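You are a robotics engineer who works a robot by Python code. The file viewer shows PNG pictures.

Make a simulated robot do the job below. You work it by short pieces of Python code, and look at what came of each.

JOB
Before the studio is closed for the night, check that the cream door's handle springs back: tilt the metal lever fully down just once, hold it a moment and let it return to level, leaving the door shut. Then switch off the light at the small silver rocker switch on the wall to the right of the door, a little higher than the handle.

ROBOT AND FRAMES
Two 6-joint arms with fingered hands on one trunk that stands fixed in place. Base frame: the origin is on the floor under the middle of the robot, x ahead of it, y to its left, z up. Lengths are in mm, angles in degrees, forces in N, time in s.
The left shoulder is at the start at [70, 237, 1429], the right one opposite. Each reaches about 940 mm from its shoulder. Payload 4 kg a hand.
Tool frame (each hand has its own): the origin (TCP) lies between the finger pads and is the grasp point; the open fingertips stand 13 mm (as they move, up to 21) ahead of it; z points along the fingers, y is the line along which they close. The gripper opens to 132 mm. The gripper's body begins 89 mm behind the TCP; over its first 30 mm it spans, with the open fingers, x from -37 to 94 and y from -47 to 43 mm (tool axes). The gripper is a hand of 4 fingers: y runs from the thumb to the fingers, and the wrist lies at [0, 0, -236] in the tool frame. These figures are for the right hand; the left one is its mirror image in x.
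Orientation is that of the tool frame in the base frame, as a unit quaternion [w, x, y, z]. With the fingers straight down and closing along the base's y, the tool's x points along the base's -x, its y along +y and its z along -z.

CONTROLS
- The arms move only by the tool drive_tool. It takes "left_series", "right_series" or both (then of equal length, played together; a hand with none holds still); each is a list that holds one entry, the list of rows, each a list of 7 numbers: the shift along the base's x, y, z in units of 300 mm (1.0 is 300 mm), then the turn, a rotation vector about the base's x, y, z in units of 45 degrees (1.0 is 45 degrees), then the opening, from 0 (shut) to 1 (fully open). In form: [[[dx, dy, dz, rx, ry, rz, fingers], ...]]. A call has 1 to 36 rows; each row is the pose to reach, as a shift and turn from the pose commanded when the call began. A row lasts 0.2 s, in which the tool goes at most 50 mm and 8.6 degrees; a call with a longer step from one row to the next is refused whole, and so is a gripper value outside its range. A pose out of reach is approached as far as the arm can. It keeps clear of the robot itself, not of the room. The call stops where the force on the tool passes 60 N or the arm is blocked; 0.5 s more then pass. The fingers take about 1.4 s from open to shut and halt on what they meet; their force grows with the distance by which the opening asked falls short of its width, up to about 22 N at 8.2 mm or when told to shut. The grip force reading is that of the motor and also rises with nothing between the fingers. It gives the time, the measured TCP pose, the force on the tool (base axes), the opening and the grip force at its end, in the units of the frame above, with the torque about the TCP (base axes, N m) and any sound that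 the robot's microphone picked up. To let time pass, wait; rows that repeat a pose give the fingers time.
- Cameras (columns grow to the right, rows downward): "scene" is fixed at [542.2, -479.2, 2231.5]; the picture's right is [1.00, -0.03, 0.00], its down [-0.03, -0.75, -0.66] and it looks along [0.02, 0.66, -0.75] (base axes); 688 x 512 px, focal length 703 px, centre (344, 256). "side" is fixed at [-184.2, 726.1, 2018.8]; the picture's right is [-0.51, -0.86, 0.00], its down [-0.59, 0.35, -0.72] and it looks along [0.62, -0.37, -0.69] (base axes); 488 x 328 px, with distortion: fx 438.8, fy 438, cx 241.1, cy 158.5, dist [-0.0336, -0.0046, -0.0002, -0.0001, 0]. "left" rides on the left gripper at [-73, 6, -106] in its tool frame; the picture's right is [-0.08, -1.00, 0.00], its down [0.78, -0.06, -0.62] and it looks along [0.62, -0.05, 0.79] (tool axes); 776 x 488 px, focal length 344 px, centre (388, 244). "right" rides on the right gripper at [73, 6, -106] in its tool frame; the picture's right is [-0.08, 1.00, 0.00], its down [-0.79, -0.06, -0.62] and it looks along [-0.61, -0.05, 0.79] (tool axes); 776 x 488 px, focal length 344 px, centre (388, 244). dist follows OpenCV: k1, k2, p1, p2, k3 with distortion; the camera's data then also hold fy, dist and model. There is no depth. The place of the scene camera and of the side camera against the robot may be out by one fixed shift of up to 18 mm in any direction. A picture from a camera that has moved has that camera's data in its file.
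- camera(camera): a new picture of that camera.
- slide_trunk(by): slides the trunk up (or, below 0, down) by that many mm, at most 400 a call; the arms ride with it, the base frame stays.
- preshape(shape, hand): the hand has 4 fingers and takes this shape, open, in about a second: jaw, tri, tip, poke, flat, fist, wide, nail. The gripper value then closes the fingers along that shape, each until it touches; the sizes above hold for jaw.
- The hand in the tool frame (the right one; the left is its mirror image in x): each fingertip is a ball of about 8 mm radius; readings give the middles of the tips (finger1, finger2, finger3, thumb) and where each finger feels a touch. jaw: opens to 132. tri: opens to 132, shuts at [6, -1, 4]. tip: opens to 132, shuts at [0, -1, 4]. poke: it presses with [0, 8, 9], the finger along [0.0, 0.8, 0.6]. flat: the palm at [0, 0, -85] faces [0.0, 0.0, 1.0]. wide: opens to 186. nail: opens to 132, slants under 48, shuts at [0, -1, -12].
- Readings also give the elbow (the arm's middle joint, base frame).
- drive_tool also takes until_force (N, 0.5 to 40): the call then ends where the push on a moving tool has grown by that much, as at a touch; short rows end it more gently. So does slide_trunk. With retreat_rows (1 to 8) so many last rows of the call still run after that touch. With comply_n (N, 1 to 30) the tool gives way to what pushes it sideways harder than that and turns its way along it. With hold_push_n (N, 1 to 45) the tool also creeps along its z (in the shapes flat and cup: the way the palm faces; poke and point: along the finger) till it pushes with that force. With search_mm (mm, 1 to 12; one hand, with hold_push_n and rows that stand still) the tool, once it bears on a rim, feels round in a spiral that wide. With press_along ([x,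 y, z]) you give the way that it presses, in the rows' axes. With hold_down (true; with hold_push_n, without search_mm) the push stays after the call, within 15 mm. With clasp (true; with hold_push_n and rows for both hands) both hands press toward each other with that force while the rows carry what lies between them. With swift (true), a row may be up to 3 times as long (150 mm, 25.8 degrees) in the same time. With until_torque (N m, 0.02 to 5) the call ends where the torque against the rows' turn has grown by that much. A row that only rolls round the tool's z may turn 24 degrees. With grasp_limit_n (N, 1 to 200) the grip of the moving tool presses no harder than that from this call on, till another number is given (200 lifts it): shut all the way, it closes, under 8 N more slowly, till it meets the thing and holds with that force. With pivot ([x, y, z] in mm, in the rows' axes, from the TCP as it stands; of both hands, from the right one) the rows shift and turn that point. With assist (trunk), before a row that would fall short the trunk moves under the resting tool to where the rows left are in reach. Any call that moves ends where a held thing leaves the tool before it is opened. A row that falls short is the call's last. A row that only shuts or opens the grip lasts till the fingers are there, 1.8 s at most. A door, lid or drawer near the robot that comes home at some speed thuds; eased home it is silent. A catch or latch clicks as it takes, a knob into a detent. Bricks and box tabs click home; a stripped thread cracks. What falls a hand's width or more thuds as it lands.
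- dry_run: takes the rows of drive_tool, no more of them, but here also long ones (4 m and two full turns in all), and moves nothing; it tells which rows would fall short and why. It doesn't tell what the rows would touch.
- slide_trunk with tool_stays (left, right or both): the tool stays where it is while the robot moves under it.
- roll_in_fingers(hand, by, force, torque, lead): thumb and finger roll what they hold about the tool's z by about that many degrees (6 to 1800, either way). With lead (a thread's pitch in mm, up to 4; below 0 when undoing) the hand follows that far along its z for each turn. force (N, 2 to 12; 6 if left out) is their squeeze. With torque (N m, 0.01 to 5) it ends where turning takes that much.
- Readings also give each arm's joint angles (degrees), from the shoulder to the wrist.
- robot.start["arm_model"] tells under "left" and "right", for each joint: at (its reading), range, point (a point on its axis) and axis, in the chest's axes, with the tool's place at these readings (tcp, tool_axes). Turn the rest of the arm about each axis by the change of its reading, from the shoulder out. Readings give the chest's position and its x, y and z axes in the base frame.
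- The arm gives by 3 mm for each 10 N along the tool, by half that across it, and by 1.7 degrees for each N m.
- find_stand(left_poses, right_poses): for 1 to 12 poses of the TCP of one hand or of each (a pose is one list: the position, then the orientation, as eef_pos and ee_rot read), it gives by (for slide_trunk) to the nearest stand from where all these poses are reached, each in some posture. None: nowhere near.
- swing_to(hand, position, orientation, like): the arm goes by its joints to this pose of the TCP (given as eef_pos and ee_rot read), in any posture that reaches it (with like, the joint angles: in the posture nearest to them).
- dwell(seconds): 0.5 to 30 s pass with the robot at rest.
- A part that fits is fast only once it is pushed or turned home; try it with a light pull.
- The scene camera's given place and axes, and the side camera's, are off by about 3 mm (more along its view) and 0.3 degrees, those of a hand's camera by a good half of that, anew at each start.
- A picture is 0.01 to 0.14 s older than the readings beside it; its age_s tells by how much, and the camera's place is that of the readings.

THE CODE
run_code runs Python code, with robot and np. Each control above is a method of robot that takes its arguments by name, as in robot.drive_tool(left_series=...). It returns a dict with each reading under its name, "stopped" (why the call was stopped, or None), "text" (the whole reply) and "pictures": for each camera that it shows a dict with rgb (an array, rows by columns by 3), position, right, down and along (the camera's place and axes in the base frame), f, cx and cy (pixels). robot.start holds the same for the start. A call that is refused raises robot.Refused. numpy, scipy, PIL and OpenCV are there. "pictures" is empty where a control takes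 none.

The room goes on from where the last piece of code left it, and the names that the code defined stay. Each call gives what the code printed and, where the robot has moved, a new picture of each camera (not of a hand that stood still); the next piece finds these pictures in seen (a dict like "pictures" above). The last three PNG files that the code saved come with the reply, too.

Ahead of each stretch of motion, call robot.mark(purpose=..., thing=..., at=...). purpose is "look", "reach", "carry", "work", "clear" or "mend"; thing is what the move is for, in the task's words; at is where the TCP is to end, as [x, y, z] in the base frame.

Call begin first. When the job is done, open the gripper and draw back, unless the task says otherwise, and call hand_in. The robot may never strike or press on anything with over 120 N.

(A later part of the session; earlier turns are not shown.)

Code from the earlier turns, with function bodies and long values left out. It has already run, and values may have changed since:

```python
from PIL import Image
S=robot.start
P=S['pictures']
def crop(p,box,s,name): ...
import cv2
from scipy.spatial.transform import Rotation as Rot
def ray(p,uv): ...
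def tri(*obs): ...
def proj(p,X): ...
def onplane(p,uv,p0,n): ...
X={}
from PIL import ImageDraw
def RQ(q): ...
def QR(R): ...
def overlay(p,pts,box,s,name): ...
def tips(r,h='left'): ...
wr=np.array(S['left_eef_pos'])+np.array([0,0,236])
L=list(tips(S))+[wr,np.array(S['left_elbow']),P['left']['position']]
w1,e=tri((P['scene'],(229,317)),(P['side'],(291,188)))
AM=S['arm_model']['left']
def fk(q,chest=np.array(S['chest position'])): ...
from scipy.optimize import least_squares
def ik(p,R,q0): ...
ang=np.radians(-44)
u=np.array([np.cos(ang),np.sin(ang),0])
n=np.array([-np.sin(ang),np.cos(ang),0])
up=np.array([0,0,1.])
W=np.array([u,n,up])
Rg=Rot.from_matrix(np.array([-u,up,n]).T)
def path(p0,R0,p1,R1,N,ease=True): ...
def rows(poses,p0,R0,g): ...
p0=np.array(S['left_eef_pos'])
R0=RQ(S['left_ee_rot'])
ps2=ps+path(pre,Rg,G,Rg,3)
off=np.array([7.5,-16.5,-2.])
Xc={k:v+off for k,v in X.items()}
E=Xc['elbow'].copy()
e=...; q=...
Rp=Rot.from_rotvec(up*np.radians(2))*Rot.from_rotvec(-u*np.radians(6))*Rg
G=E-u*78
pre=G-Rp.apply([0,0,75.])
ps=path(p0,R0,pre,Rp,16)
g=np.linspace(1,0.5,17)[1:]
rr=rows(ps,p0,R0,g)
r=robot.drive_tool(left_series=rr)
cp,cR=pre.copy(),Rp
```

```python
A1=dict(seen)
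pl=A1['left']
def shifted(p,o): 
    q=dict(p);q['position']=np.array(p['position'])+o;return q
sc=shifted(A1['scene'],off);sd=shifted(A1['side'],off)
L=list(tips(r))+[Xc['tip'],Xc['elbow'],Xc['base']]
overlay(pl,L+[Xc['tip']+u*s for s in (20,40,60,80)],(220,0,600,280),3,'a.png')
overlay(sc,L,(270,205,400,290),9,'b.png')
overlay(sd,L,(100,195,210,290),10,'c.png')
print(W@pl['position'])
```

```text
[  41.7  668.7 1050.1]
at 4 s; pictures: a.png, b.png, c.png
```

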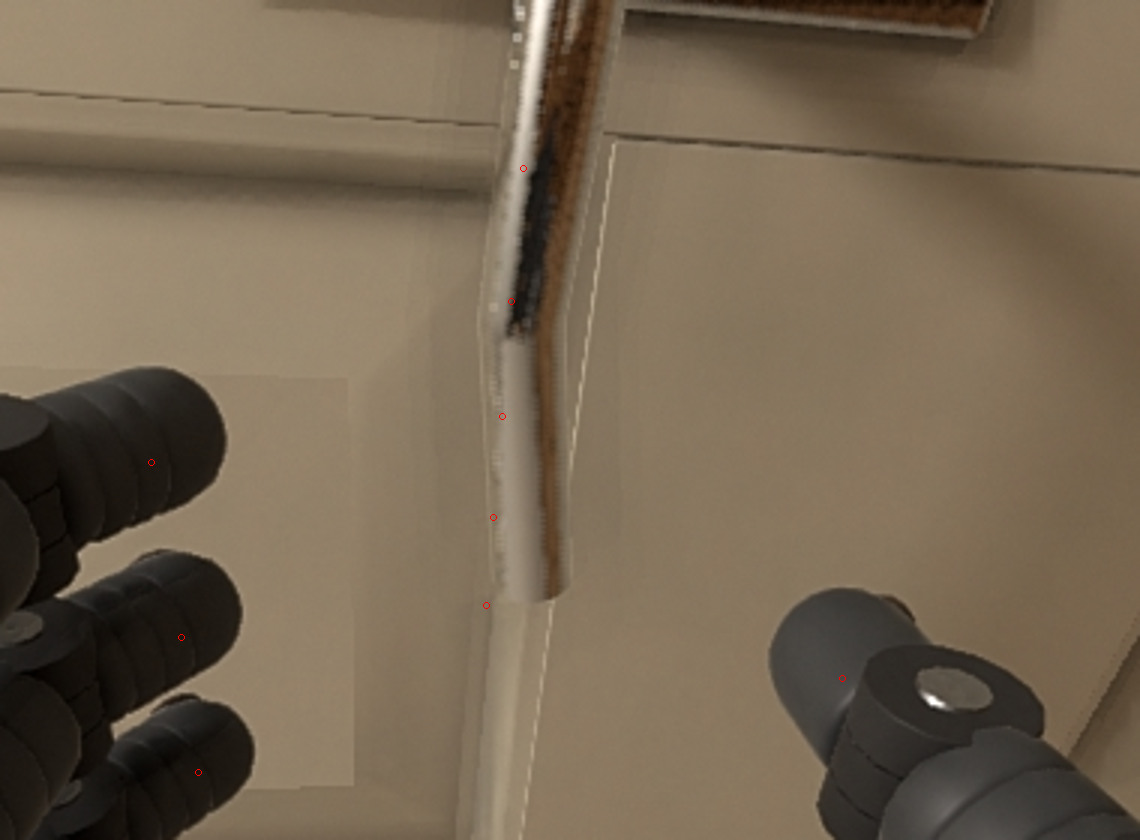

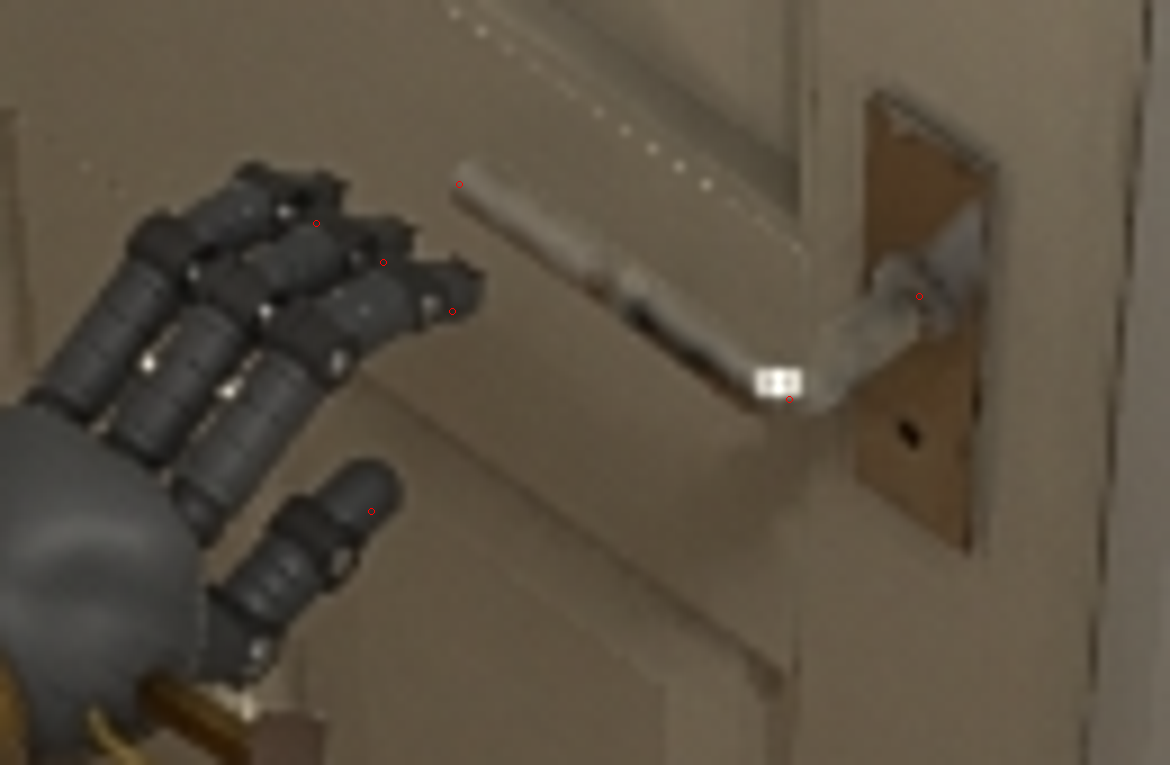

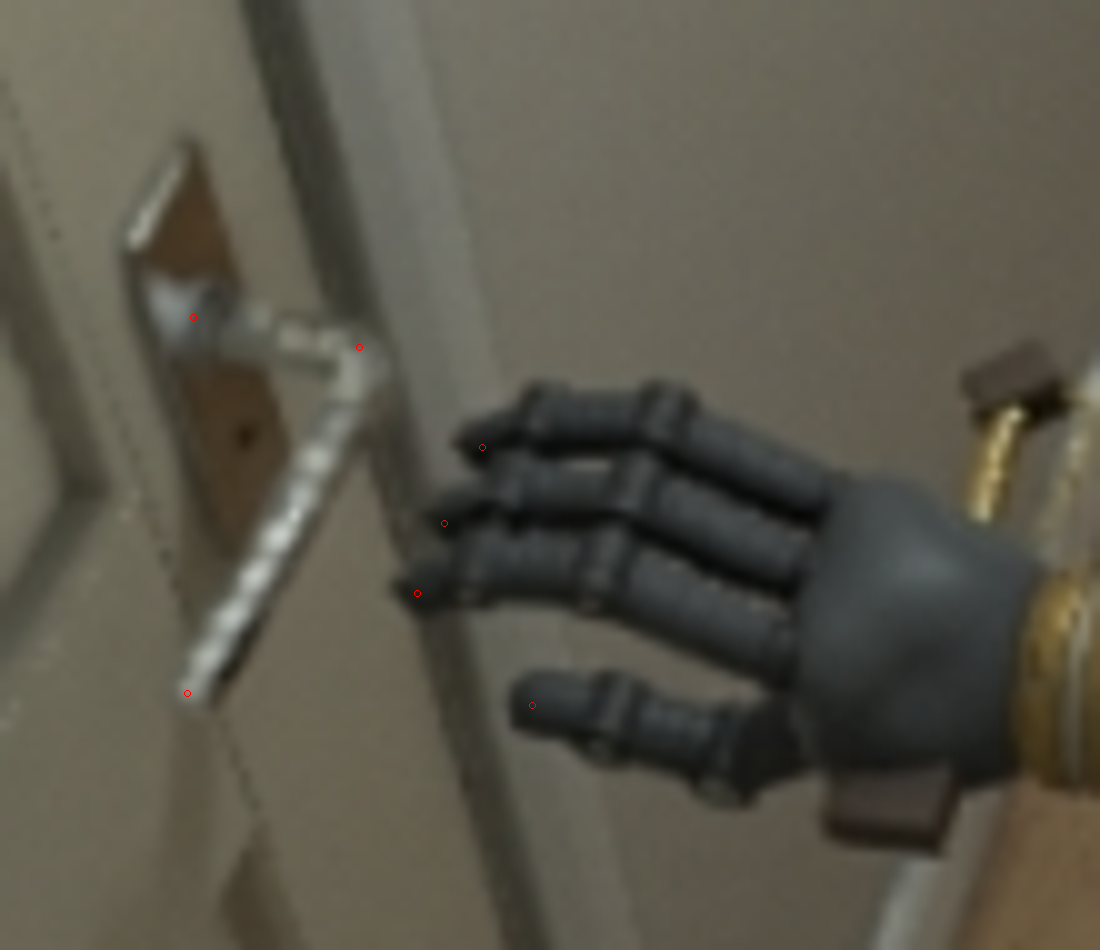

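```python
obs={'upBR':((425,47),(359.2,232.8),(112,246.5)),'loTR':((680,65),(357.2,278.3),(126.2,277.5)),'tip':((397.7,197),(321.2,225.5),(119.4,264.8))}
for k,(a,b,c) in obs.items():
    x2,e2=tri((sc,b),(sd,c));x3,e3=tri((pl,a),(sc,b),(sd,c))
    print(k,W@x2,e2,W@x3,e3,'hand on that n',W@onplane(pl,a,x2,n))
print('plate BL',W@tri((pl,(545,12)),(sc,(365.2,258.1)))[0])
for nn in (842,846,850):
    print(nn)
    for a,b in [((512,5),(625,5)),((497,150),(597,150)),((478,315),(566,320)),((487,450),(567,450)),((497,592),(572,585))]:
        t=W@onplane(pl,(220+a[0]/3,a[1]/3),n*nn,n);bt=W@onplane(pl,(220+b[0]/3,b[1]/3),n*nn,n)
        print('  ',(t+bt)/2,'dia',round(np.linalg.norm(t-bt),1))
# visible fingertip balls by the fixed cameras
T=tips(r)
for i,(b,c) in {0:((457,290),(480,443)),3:((372,488),(535,703))}.items():
    x,e=tri((sc,(270+b[0]/9,205+b[1]/9)),(sd,(100+c[0]/10,195+c[1]/10)));print(W@x,W@T[i],e)
x,e=tri((sc,(234.5,302)),(sd,(238,266)));print('wrist',W@x,W@(np.array(r['left_eef_pos'])+RQ(r['left_ee_rot']).apply([0,0,-236])),e)
crop(A1['scene'],(205,270,265,330),10,'a.png');crop(A1['side'],(210,240,270,300),10,'b.png')
```

```text
upBR [ -6.9 904.7 997.9] [2.8, 2.8] [ -3.8 905.1 998.3] [5.1, 3.2, 4.7] hand on that n [  1.4 904.7 999.4]
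loTR [ -4.  896.3 835.2] [4.0, 4.0] [ -1.2 897.  832. ] [4.9, 6.0, 3.7] hand on that n [  3.2 896.3 829.9]
tip [ -73.1  844.9 1025.3] [1.0, 1.0] [ -72.3  847.4 1019.4] [3.4, 4.2, 2.1] hand on that n [ -69.1  844.9 1016.8]
plate BL [ 23.2 898.5 934.2]
842
   [  28.3  842.  1022. ] dia 15.9
   [  10.3  842.  1023. ] dia 15.2
   [ -14.4  842.  1024.5] dia 14.7
   [ -37.6  842.  1021.4] dia 14.5
   [ -66.7  842.  1017.1] dia 15.0
846
   [  28.   846.  1021.3] dia 16.3
   [   9.5  846.  1022.4] dia 15.5
   [ -15.7  846.  1023.9] dia 15.1
   [ -39.4  846.  1020.8] dia 14.9
   [ -69.2  846.  1016.4] dia 15.3
850
   [  27.7  850.  1020.7] dia 16.6
   [   8.8  850.  1021.8] dia 15.9
   [ -17.   850.  1023.3] dia 15.4
   [ -41.3  850.  1020.1] dia 15.2
   [ -71.7  850.  1015.6] dia 15.7
[ -13.   781.  1078.4] [ -12.2  780.  1073.9] [1.6, 1.6]
[-35.9 769.6 995.2] [-34.5 770.  989.2] [2.2, 2.2]
wrist [ -29.3  535.8 1065.2] [ -28.8  536.  1058.8] [1.4, 1.4]
at 4 s; pictures: a.png, b.png
```

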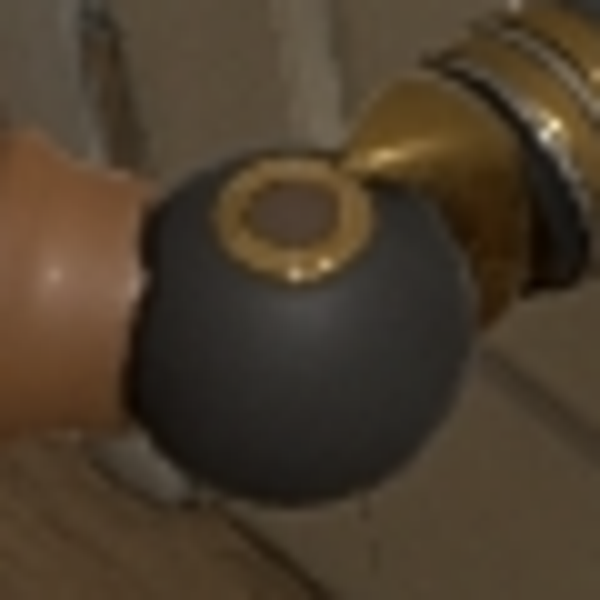

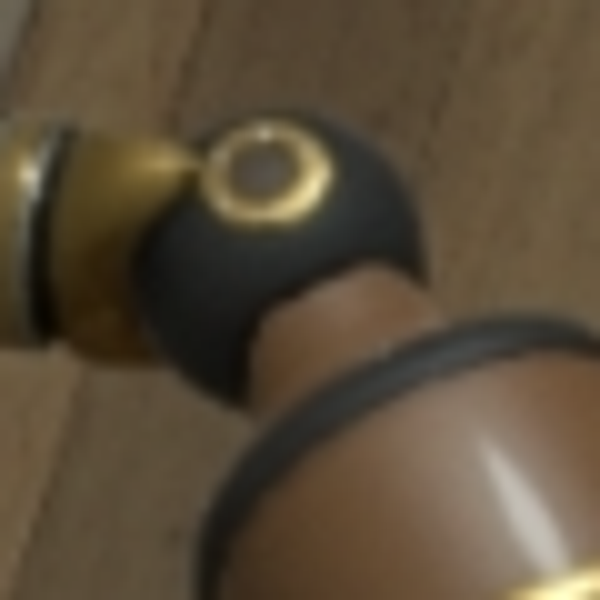

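```python
def wf(a,b,c): return W.T@np.array([a,b,c],float)
def go(poses,g,**kw):
    global cp,cR
    r=robot.drive_tool(left_series=rows(poses,cp,cR,g),**kw)
    if r['stopped']:
        cp,cR=np.array(r['left_eef_pos']),RQ(r['left_ee_rot'])
    else: cp,cR=poses[-1]
    show(r);return r
def show(r):
    print('\n'.join(l for l in r['text'].split('\n') if not l.startswith(('right_','chest','trunk'))))
    print('stopped',r['stopped'],'| wall frame TCP',W@np.array(r['left_eef_pos']),'F',W@np.array(r['left_contact_force']),'T*100',100*W@np.array(r['left_wrist_torque']))
Rgr=Rot.from_rotvec(-n*np.radians(3))*Rot.from_rotvec(up*np.radians(1))*Rot.from_rotvec(-u*np.radians(5))*Rg
G=wf(-32,839,1022.5)
robot.mark(purpose='reach',thing="the door's metal lever",at=[float(v) for v in G])
r=go(path(cp,cR,G,Rgr,6),np.linspace(0.5,0.3,7)[1:],until_force=6)
```

```text
clock: 6.9
left_eef_pos: [559.6, 627.7, 1021.8]
left_ee_rot: [0.266, 0.255, 0.691, 0.622]
left_contact_force: [0.1, -0.4, -0.1]
left_wrist_torque: [0.0, 0.0, -0.02]
left_width: 35.8
left_finger_force: 0.2
left_shape: jaw
left_fingertips: [[-22.9, 25.9, 4.7], [-0.1, 25.7, 5.2], [23.4, 26.2, 5.1], [0.1, -25.6, 3.0]]
left_joint angles: [-6.9, 32.5, 0.0, 87.0, -59.8, -44.8, 101.3]
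left_elbow: [66.3, 430.4, 1125.8]
left joints allow a turn about the tool's z of: [270.0, -70.0]
stopped None | wall frame TCP [ -33.5  840.3 1021.8] F [ 0.3 -0.2 -0.1] T*100 [ 0.  0. -2.]
at 7 s; pictures: scene, left, side
```

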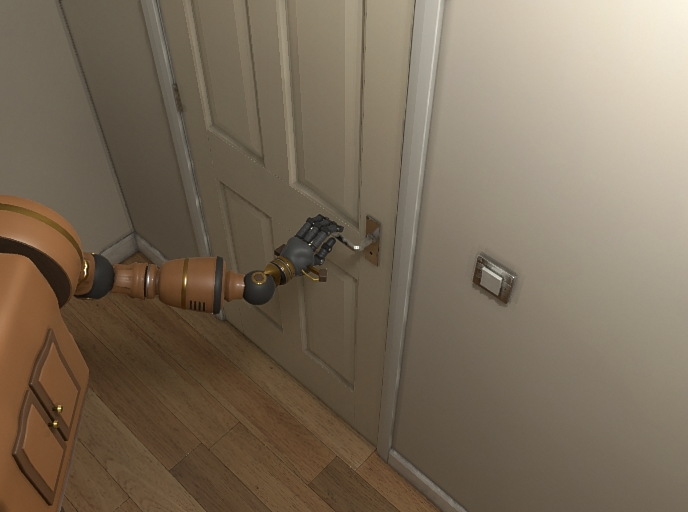

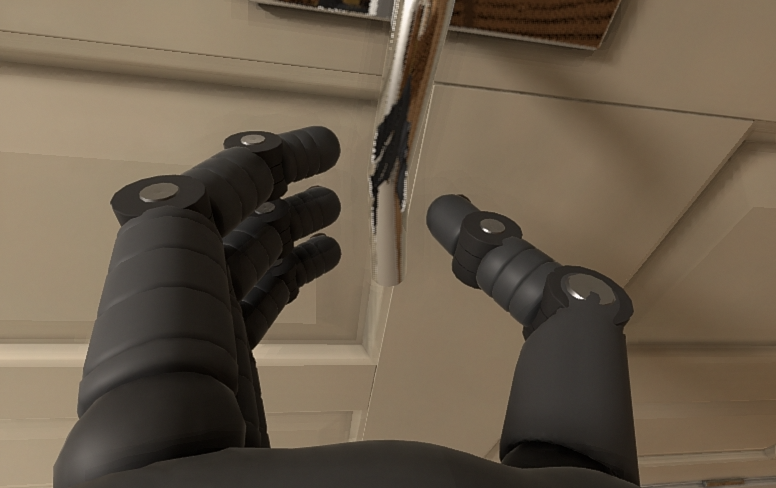

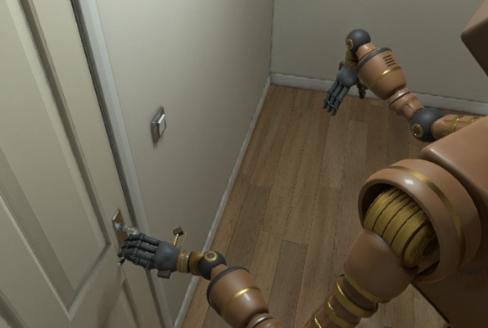

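```python
A2=dict(seen);pl2=A2['left']
for k,a,b in [('upBR',(425,47),(435,83)),('loTR',(680,65),(754,121)),('tip',(397.7,196),(387.5,281)),('plateBL',(545,12),(596,50))]:
    x,e=tri((pl,a),(pl2,b));print(k,W@x,e)
L=list(tips(r))
overlay(pl2,L+[wf(-69.2,846,1016.4),wf(-15.7,846,1023.9),wf(9.5,846,1022.4)],(240,0,640,310),3,'a.png')
crop(A2['scene'],(290,205,390,285),10,'b.png');crop(A2['side'],(100,200,190,285),10,'c.png')
print([W@t for t in L])
```

```text
upBR [ -3.8 936.  992.5] [0.3, 0.3]
loTR [  2.  907.4 819.1] [0.7, 0.7]
tip [ -70.8  848.8 1016.7] [0.6, 0.6]
plateBL [ 24.9 902.9 930.4] [0.4, 0.4]
[array([ -12. ,  847.5, 1048.3]), array([ -34.8,  847.6, 1046.9]), array([ -58.3,  847.2, 1046.3]), array([-32.3, 841.1, 996.1])]
at 7 s; pictures: a.png, b.png, c.png
```

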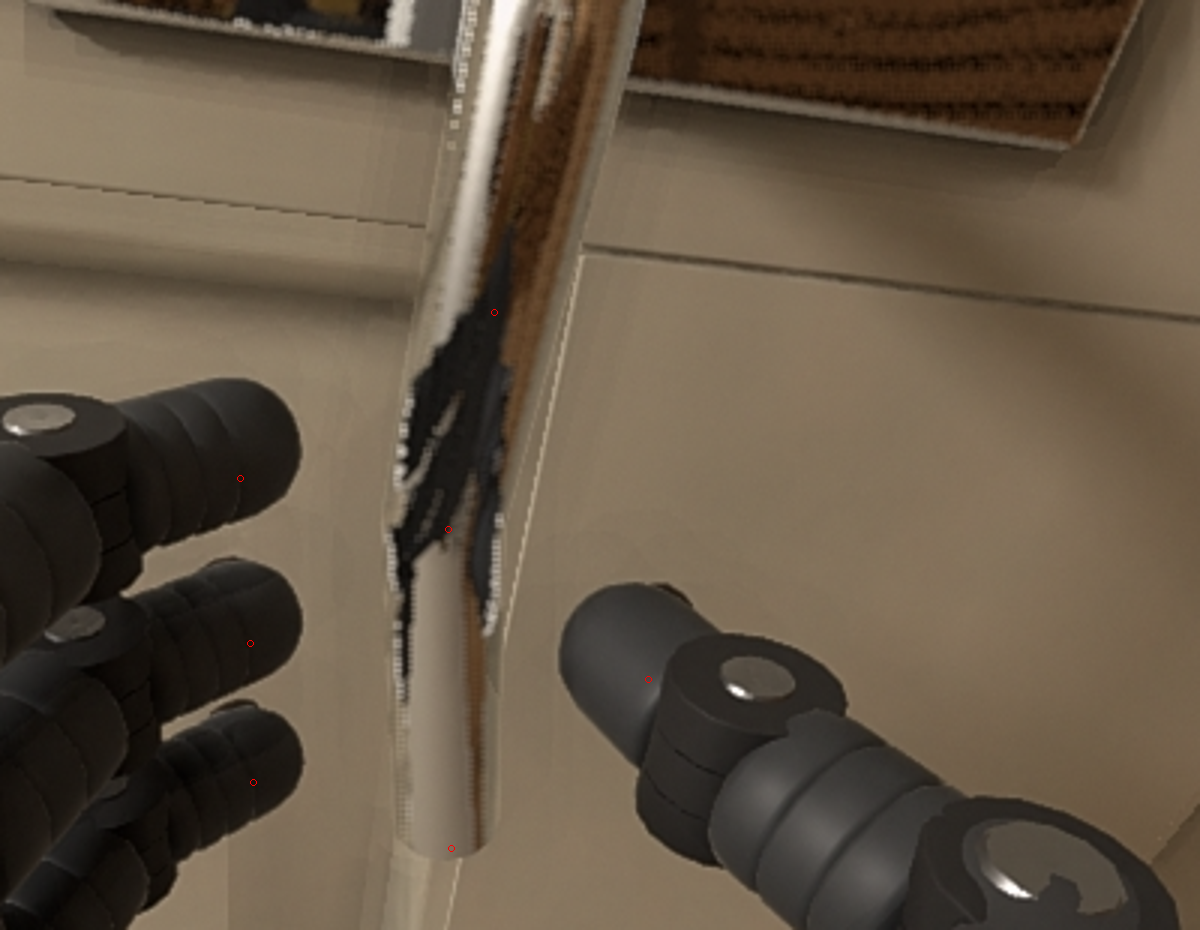

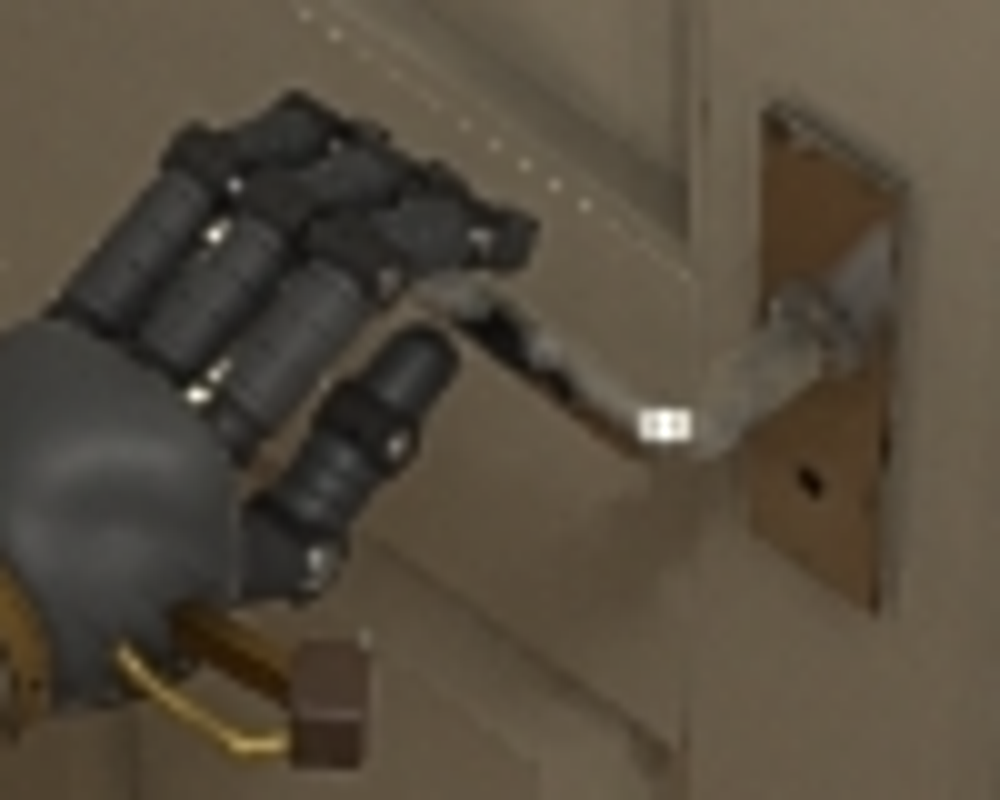

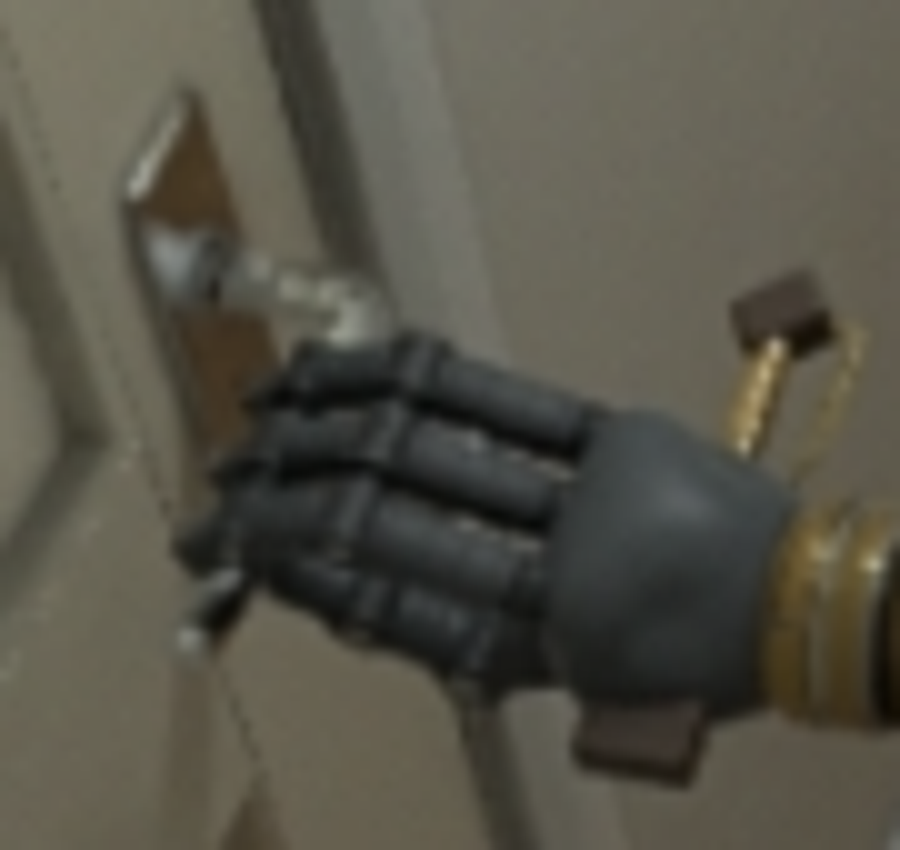

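```python
r=go([(cp,cR)]*2,0.0)
print([W@t for t in tips(r)])
```

```text
clock: 8.8
left_eef_pos: [559.5, 627.4, 1021.8]
left_ee_rot: [0.266, 0.255, 0.691, 0.622]
left_contact_force: [-0.3, 1.8, 1.1]
left_mean force: [-0.34, 0.11, 0.37]
left_wrist_torque: [-0.02, -0.05, 0.02]
left_width: 8.8
left_finger_force: 22.2
left_shape: jaw
left_fingertips: [[-23.1, 13.3, 5.3], [0.2, 12.3, 5.7], [23.4, 9.0, 5.4], [-0.1, -13.9, 3.0]]
left_touch: [[-21.8, 7.4, 5.4], [-1.0, 8.0, 5.6], [21.9, 5.5, 7.4], [0.7, -8.4, 5.1]]
left_joint angles: [-6.8, 32.4, 0.0, 86.9, -59.9, -44.8, 101.4]
left_elbow: [66.3, 430.4, 1125.8]
left joints allow a turn about the tool's z of: [270.0, -70.0]
stopped None | wall frame TCP [ -33.4  840.  1021.8] F [-1.5  1.1  1.1] T*100 [ 2. -5.  2.]
[array([ -11. ,  846.7, 1035.7]), array([ -34.2,  846.7, 1033.5]), array([ -57.2,  845.8, 1029.1]), array([ -32.6,  841.8, 1007.7])]
at 9 s; pictures: scene, left, side
```

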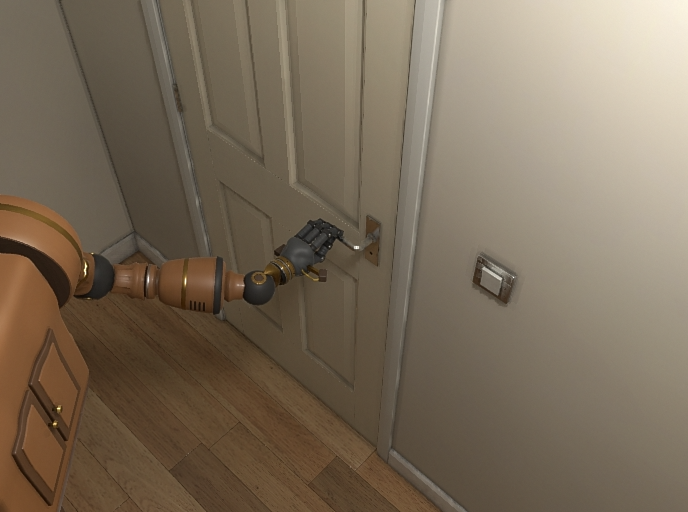

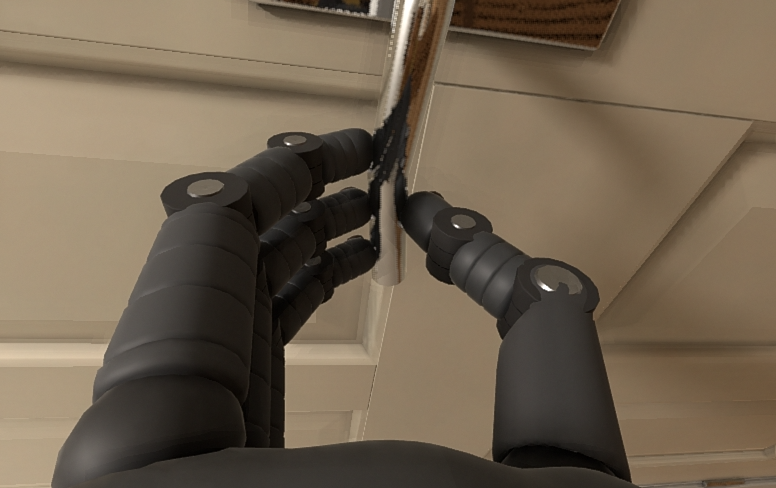

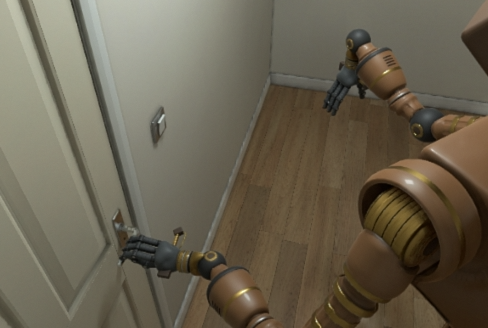

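```python
PV=wf(44.5,846,1020.7)
G0,RG0=cp.copy(),cR
def arc(a,dn=0.7):
    Ra=Rot.from_rotvec(-n*np.radians(a));return (PV+Ra.apply(G0-PV)+n*dn,Ra*RG0)
def state(r):
    R=RQ(r['left_ee_rot']);a=-np.degrees((R*RG0.inv()).as_rotvec()@n)
    p=np.array(r['left_eef_pos']);F=np.array(r.get('left_mean force',r['left_contact_force']));T=np.array(r['left_wrist_torque'])
    d=W@(p-PV);d0=W@(G0-PV)
    ap=np.degrees(np.arctan2(-d[2],-d[0])-np.arctan2(-d0[2],-d0[0]))
    er=np.array([d[0],0,d[2]]);er/=np.linalg.norm(er);Fw=W@F
    M=(np.cross((p-PV)/1000,F)+T)@n
    print('hand roll %.1f, arc angle %.1f, radius %.1f, F radial %.1f, F n %.1f, torque about pivot %.2f Nm'%(a,ap,np.hypot(d[0],d[2]),Fw@er,Fw[1],M))
    return a
robot.mark(purpose='work',thing="the door's metal lever",at=[float(v) for v in arc(45)[0]])
r=go([arc(a) for a in (3,7,11,15,19,22,24)],0.0,until_force=25)
state(r)
```

```text
clock: 10.8
left_eef_pos: [563.5, 623.7, 992.9]
left_ee_rot: [0.399, 0.117, 0.727, 0.546]
left_contact_force: [-0.5, 1.1, 2.0]
left_wrist_torque: [0.01, 0.01, 0.07]
left_width: 9.3
left_finger_force: 22.2
left_shape: jaw
left_fingertips: [[-22.9, 12.8, 5.3], [0.2, 12.3, 5.7], [22.5, 10.1, 5.0], [-0.1, -13.9, 3.0]]
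left_touch: [[-21.4, 8.3, 5.3], [-1.2, 7.3, 6.3], [21.3, 5.6, 6.9], [-0.9, -7.4, 5.2]]
left_joint angles: [-5.4, 29.8, 0.0, 80.8, -67.8, -40.3, 132.0]
left_elbow: [71.9, 416.1, 1116.1]
left joints allow a turn about the tool's z of: [300.0, -40.0]
stopped None | wall frame TCP [-27.9 840.1 992.9] F [-1.1  0.4  2. ] T*100 [0.  1.4 7. ]
hand roll 23.9, arc angle 22.4, radius 77.6, F radial 0.3, F n 0.4, torque about pivot 0.19 Nm
at 11 s; pictures: scene, left, side
```

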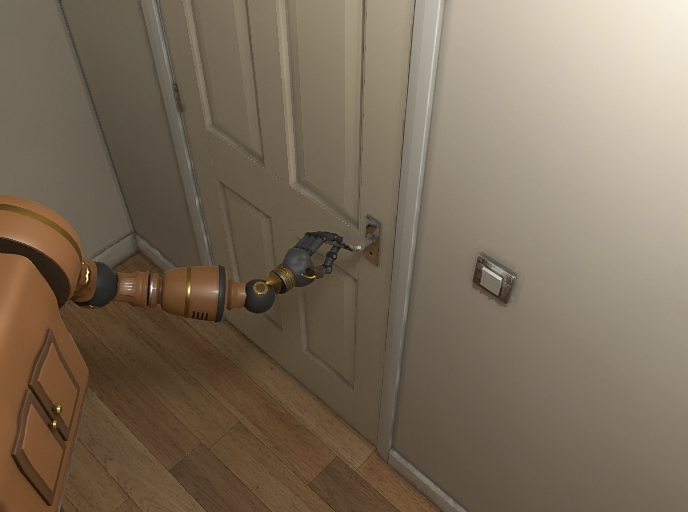

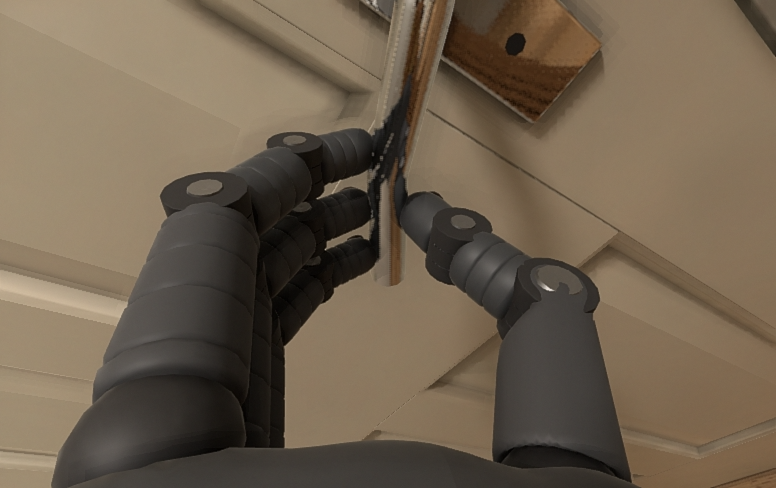

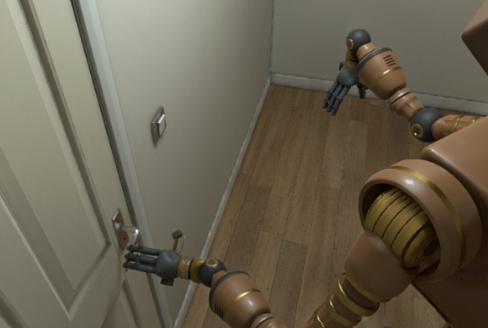

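```python
r=go([arc(a) for a in np.arange(26,53,2.)],0.0,until_force=6)
a_now=state(r)
```

```text
clock: 13.4
left_eef_pos: [571.4, 614.1, 972.8]
left_ee_rot: [0.486, 0.011, 0.731, 0.48]
left_contact_force: [-0.9, 0.8, 3.2]
left_wrist_torque: [0.03, 0.05, 0.08]
left_width: 8.9
left_finger_force: 21.8
left_shape: jaw
left_fingertips: [[-22.9, 12.8, 5.3], [-0.1, 14.0, 6.1], [22.5, 10.1, 5.0], [0.2, -13.2, 3.3]]
left_touch: [[-21.7, 7.8, 5.2], [-0.3, 8.0, 5.1], [22.3, 5.6, 7.1], [0.4, -7.0, 4.7]]
left_joint angles: [-3.3, 27.2, 0.0, 75.9, -75.8, -38.4, 155.2]
left_elbow: [83.9, 397.6, 1109.2]
left joints allow a turn about the tool's z of: [320.0, -10.0]
stopped in row 11 (left hand): the force on the tool changed by as much as was asked; the commanded pose now lies on the row's line, as far along as the tool got
stopped stopped in row 11 (left hand): the force on the tool changed by as much as was asked; the commanded pose now lies on the row's line, as far along as the tool got | wall frame TCP [-15.6 838.7 972.8] F [-1.2 -0.   3.2] T*100 [-1.3  5.7  8. ]
hand roll 41.4, arc angle 39.9, radius 76.8, F radial -1.1, F n -0.0, torque about pivot 0.31 Nm
at 13 s; pictures: scene, left, side
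```

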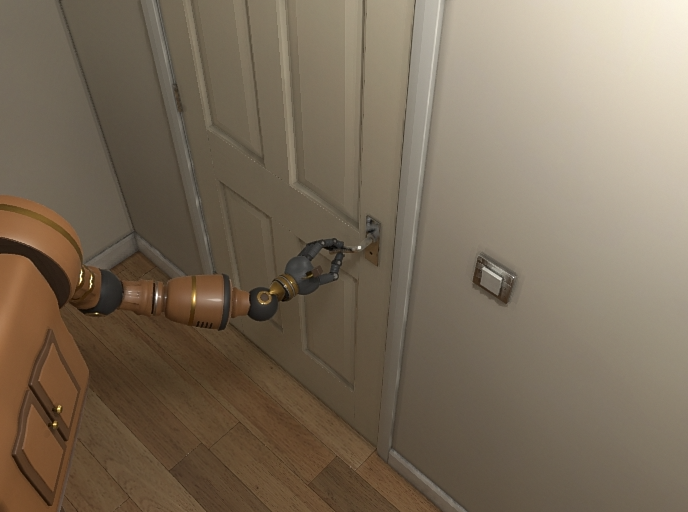

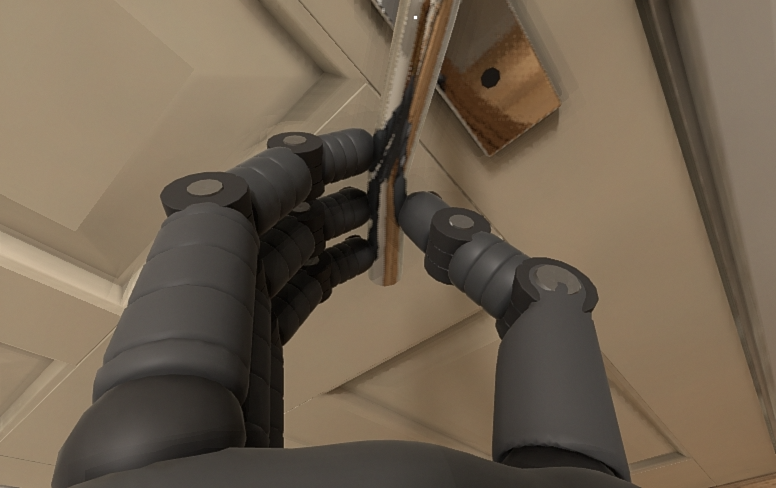

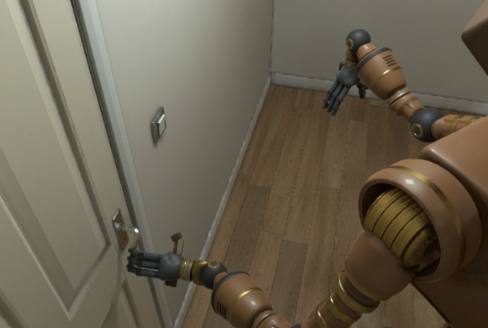

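```python
def arcrel(p,R,a,dn=0):
    Ra=Rot.from_rotvec(-n*np.radians(a));return (PV+Ra.apply(p-PV)+n*dn,Ra*R)
pa,Ra_=cp.copy(),cR
r=go([arcrel(pa,Ra_,1,0.4),arcrel(pa,Ra_,2,0.8)],0.0)
state(r)
r=robot.dwell(seconds=1.5);show(r);state(r)
```

```text
clock: 14.1
left_eef_pos: [571.7, 614.0, 972.5]
left_ee_rot: [0.495, 0.001, 0.73, 0.472]
left_contact_force: [-4.6, 1.4, 5.9]
left_wrist_torque: [0.11, 0.13, 0.13]
left_width: 8.9
left_finger_force: 22.1
left_shape: jaw
left_fingertips: [[-22.9, 12.8, 5.3], [-0.1, 14.0, 6.1], [23.1, 12.3, 5.3], [0.2, -13.2, 3.3]]
left_touch: [[-21.8, 7.2, 5.1], [0.3, 7.9, 5.7], [23.1, 7.8, 7.0], [-0.1, -7.2, 5.3]]
left_joint angles: [-3.1, 27.1, 0.0, 75.5, -76.3, -38.0, 157.5]
left_elbow: [83.2, 398.3, 1110.0]
left joints allow a turn about the tool's z of: [330.0, -10.0]
stopped None | wall frame TCP [-15.3 838.8 972.5] F [-4.3 -2.2  5.9] T*100 [-1.1 17.  13. ]
hand roll 43.2, arc angle 40.2, radius 76.8, F radial -0.4, F n -2.2, torque about pivot 0.73 Nm
clock: 15.6
left_eef_pos: [571.7, 614.0, 972.5]
left_ee_rot: [0.495, 0.001, 0.73, 0.471]
left_contact_force: [-4.3, 0.4, 5.7]
left_mean force: [-4.81, 0.89, 6.23]
left_wrist_torque: [0.14, 0.14, 0.09]
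left_width: 8.9
left_finger_force: 22.0
left_shape: jaw
left_fingertips: [[-22.9, 12.8, 5.3], [-0.1, 14.0, 6.1], [23.1, 12.3, 5.3], [0.2, -13.2, 3.3]]
left_touch: [[-22.3, 7.2, 5.5], [0.4, 8.1, 6.3], [23.4, 6.5, 7.0], [0.4, -6.9, 5.5]]
left_joint angles: [-3.1, 27.1, 0.0, 75.5, -76.3, -38.1, 157.3]
left_elbow: [83.2, 398.3, 1110.0]
stopped None | wall frame TCP [-15.3 838.8 972.5] F [-3.4 -2.7  5.7] T*100 [ 0.3 19.8  9. ]
hand roll 43.2, arc angle 40.2, radius 76.8, F radial -0.7, F n -2.7, torque about pivot 0.77 Nm
at 16 s; pictures: scene, side
```

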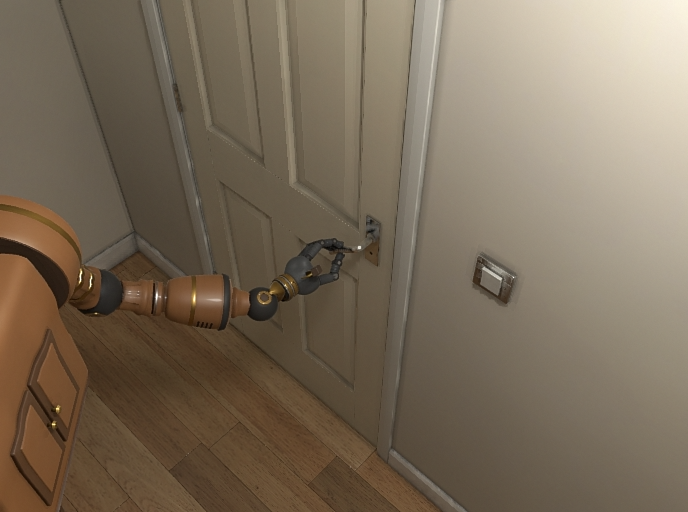

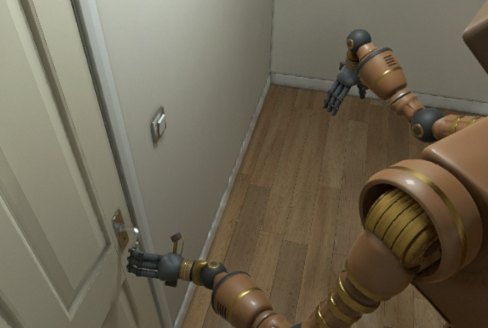

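```python
robot.mark(purpose='work',thing="the door's metal lever, let back to level",at=[float(v) for v in arc(0)[0]])
angs=[41,38,34,29,24,19,14,10,6,3,1,0]
gs=[0.1,0.15]+[0.18]*10
r=go([arc(a,0.7) for a in angs],gs)
state(r)
A3=dict(seen)
```

```text
clock: 18.3
left_eef_pos: [561.3, 627.7, 1021.4]
left_ee_rot: [0.265, 0.255, 0.695, 0.618]
left_contact_force: [-0.6, 0.4, 0.2]
left_wrist_torque: [0.03, 0.02, 0.0]
left_width: 23.2
left_finger_force: 0.1
left_shape: jaw
left_fingertips: [[-22.3, 20.2, 5.8], [0.8, 18.9, 6.1], [23.2, 18.8, 4.4], [-0.1, -20.3, 4.4]]
left_joint angles: [-6.5, 32.5, 0.0, 86.8, -59.0, -44.6, 100.7]
left_elbow: [67.9, 427.3, 1124.4]
left joints allow a turn about the tool's z of: [270.0, -70.0]
heard: thud
stopped None | wall frame TCP [ -32.3  841.4 1021.4] F [-0.7 -0.1  0.2] T*100 [0.8 3.5 0. ]
hand roll 0.1, arc angle 0.8, radius 76.8, F radial 0.7, F n -0.1, torque about pivot 0.05 Nm
at 18 s; pictures: scene, left, side
```

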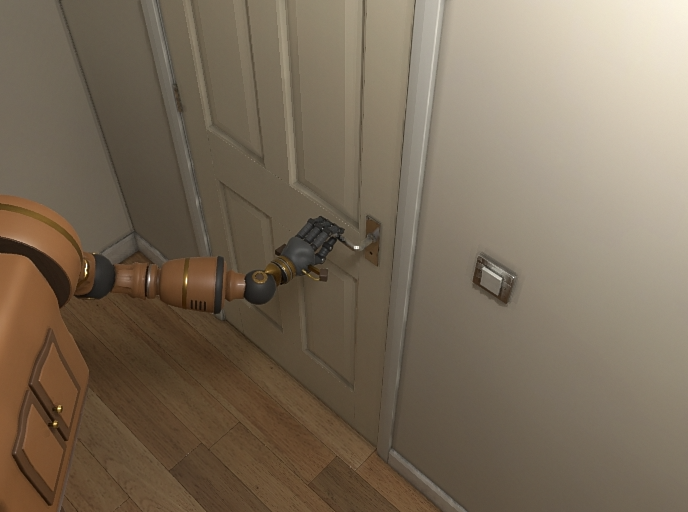

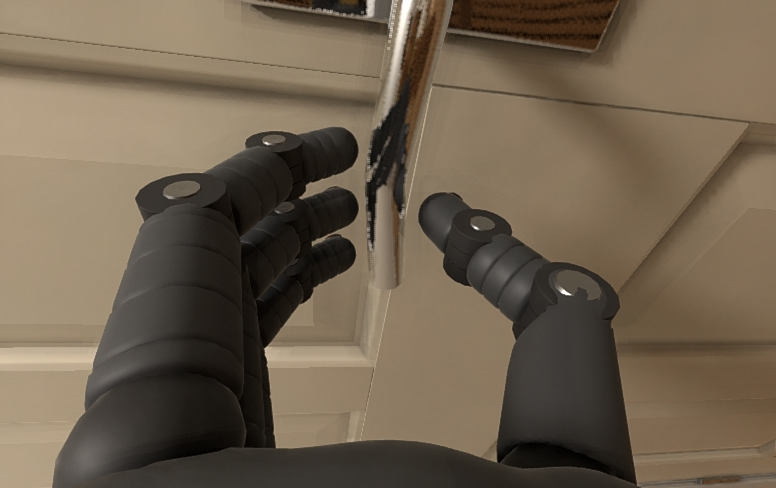

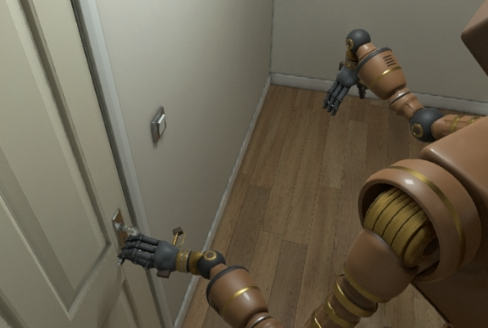

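```python
def side_by(ps,box,s,name):
    ims=[Image.fromarray(np.asarray(p['rgb']).astype(np.uint8)).crop(box) for p in ps]
    w,h=ims[0].width*s,ims[0].height*s
    o=Image.new('RGB',(w*len(ims),h))
    for i,im in enumerate(ims): o.paste(im.resize((w,h),Image.BICUBIC),(i*w,0))
    o.save(name)
side_by([A2['scene'],A3['scene']],(330,180,420,290),7,'a.png')
for cam,box in (('scene',(345,20,420,200)),('scene',(300,330,385,440)),('side',(20,40,110,200))):
    a=cv2.cvtColor(np.asarray(A2[cam]['rgb']).astype(np.uint8),cv2.COLOR_RGB2GRAY).astype(np.float32)[box[1]:box[3],box[0]:box[2]]
    b=cv2.cvtColor(np.asarray(A3[cam]['rgb']).astype(np.uint8),cv2.COLOR_RGB2GRAY).astype(np.float32)[box[1]:box[3],box[0]:box[2]]
    print(cam,cv2.phaseCorrelate(a,b),np.abs(a-b).mean())
d=np.abs(np.asarray(A2['scene']['rgb']).astype(float)-np.asarray(A3['scene']['rgb'])).mean(2)
Image.fromarray(np.clip(d*10,0,255).astype(np.uint8)).resize((1376,1024)).save('b.png')
for k,x in (('tip',wf(-70.8,848.8,1016.7)),('plateBL',wf(24.9,902.9,930.4)),('loTR',wf(2,907.4,819.1))):
    print(k,proj(pl2,x),proj(A3['left'],x))
overlay(A3['left'],[wf(-70.8,848.8,1016.7),wf(24.9,902.9,930.4),wf(2,907.4,819.1)],(300,0,776,310),3,'c.png')
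```

```text
scene ((0.5568537830796529, -0.053988308239866), 0.9769794269137912) 0.8658519
scene ((-0.02851128660957869, -0.008617732410343137), 1.000232069933856) 0.84513366
side ((0.024779072591059048, -0.001552678445506217), 0.9610999045107099) 2.2218056
tip [388.8 281.1] [203.5 217.7]
plateBL [595.3  50.8] [488.3 158.8]
loTR [752.8 122.1] [530.9 279.9]
at 18 s; pictures: a.png, b.png, c.png
```

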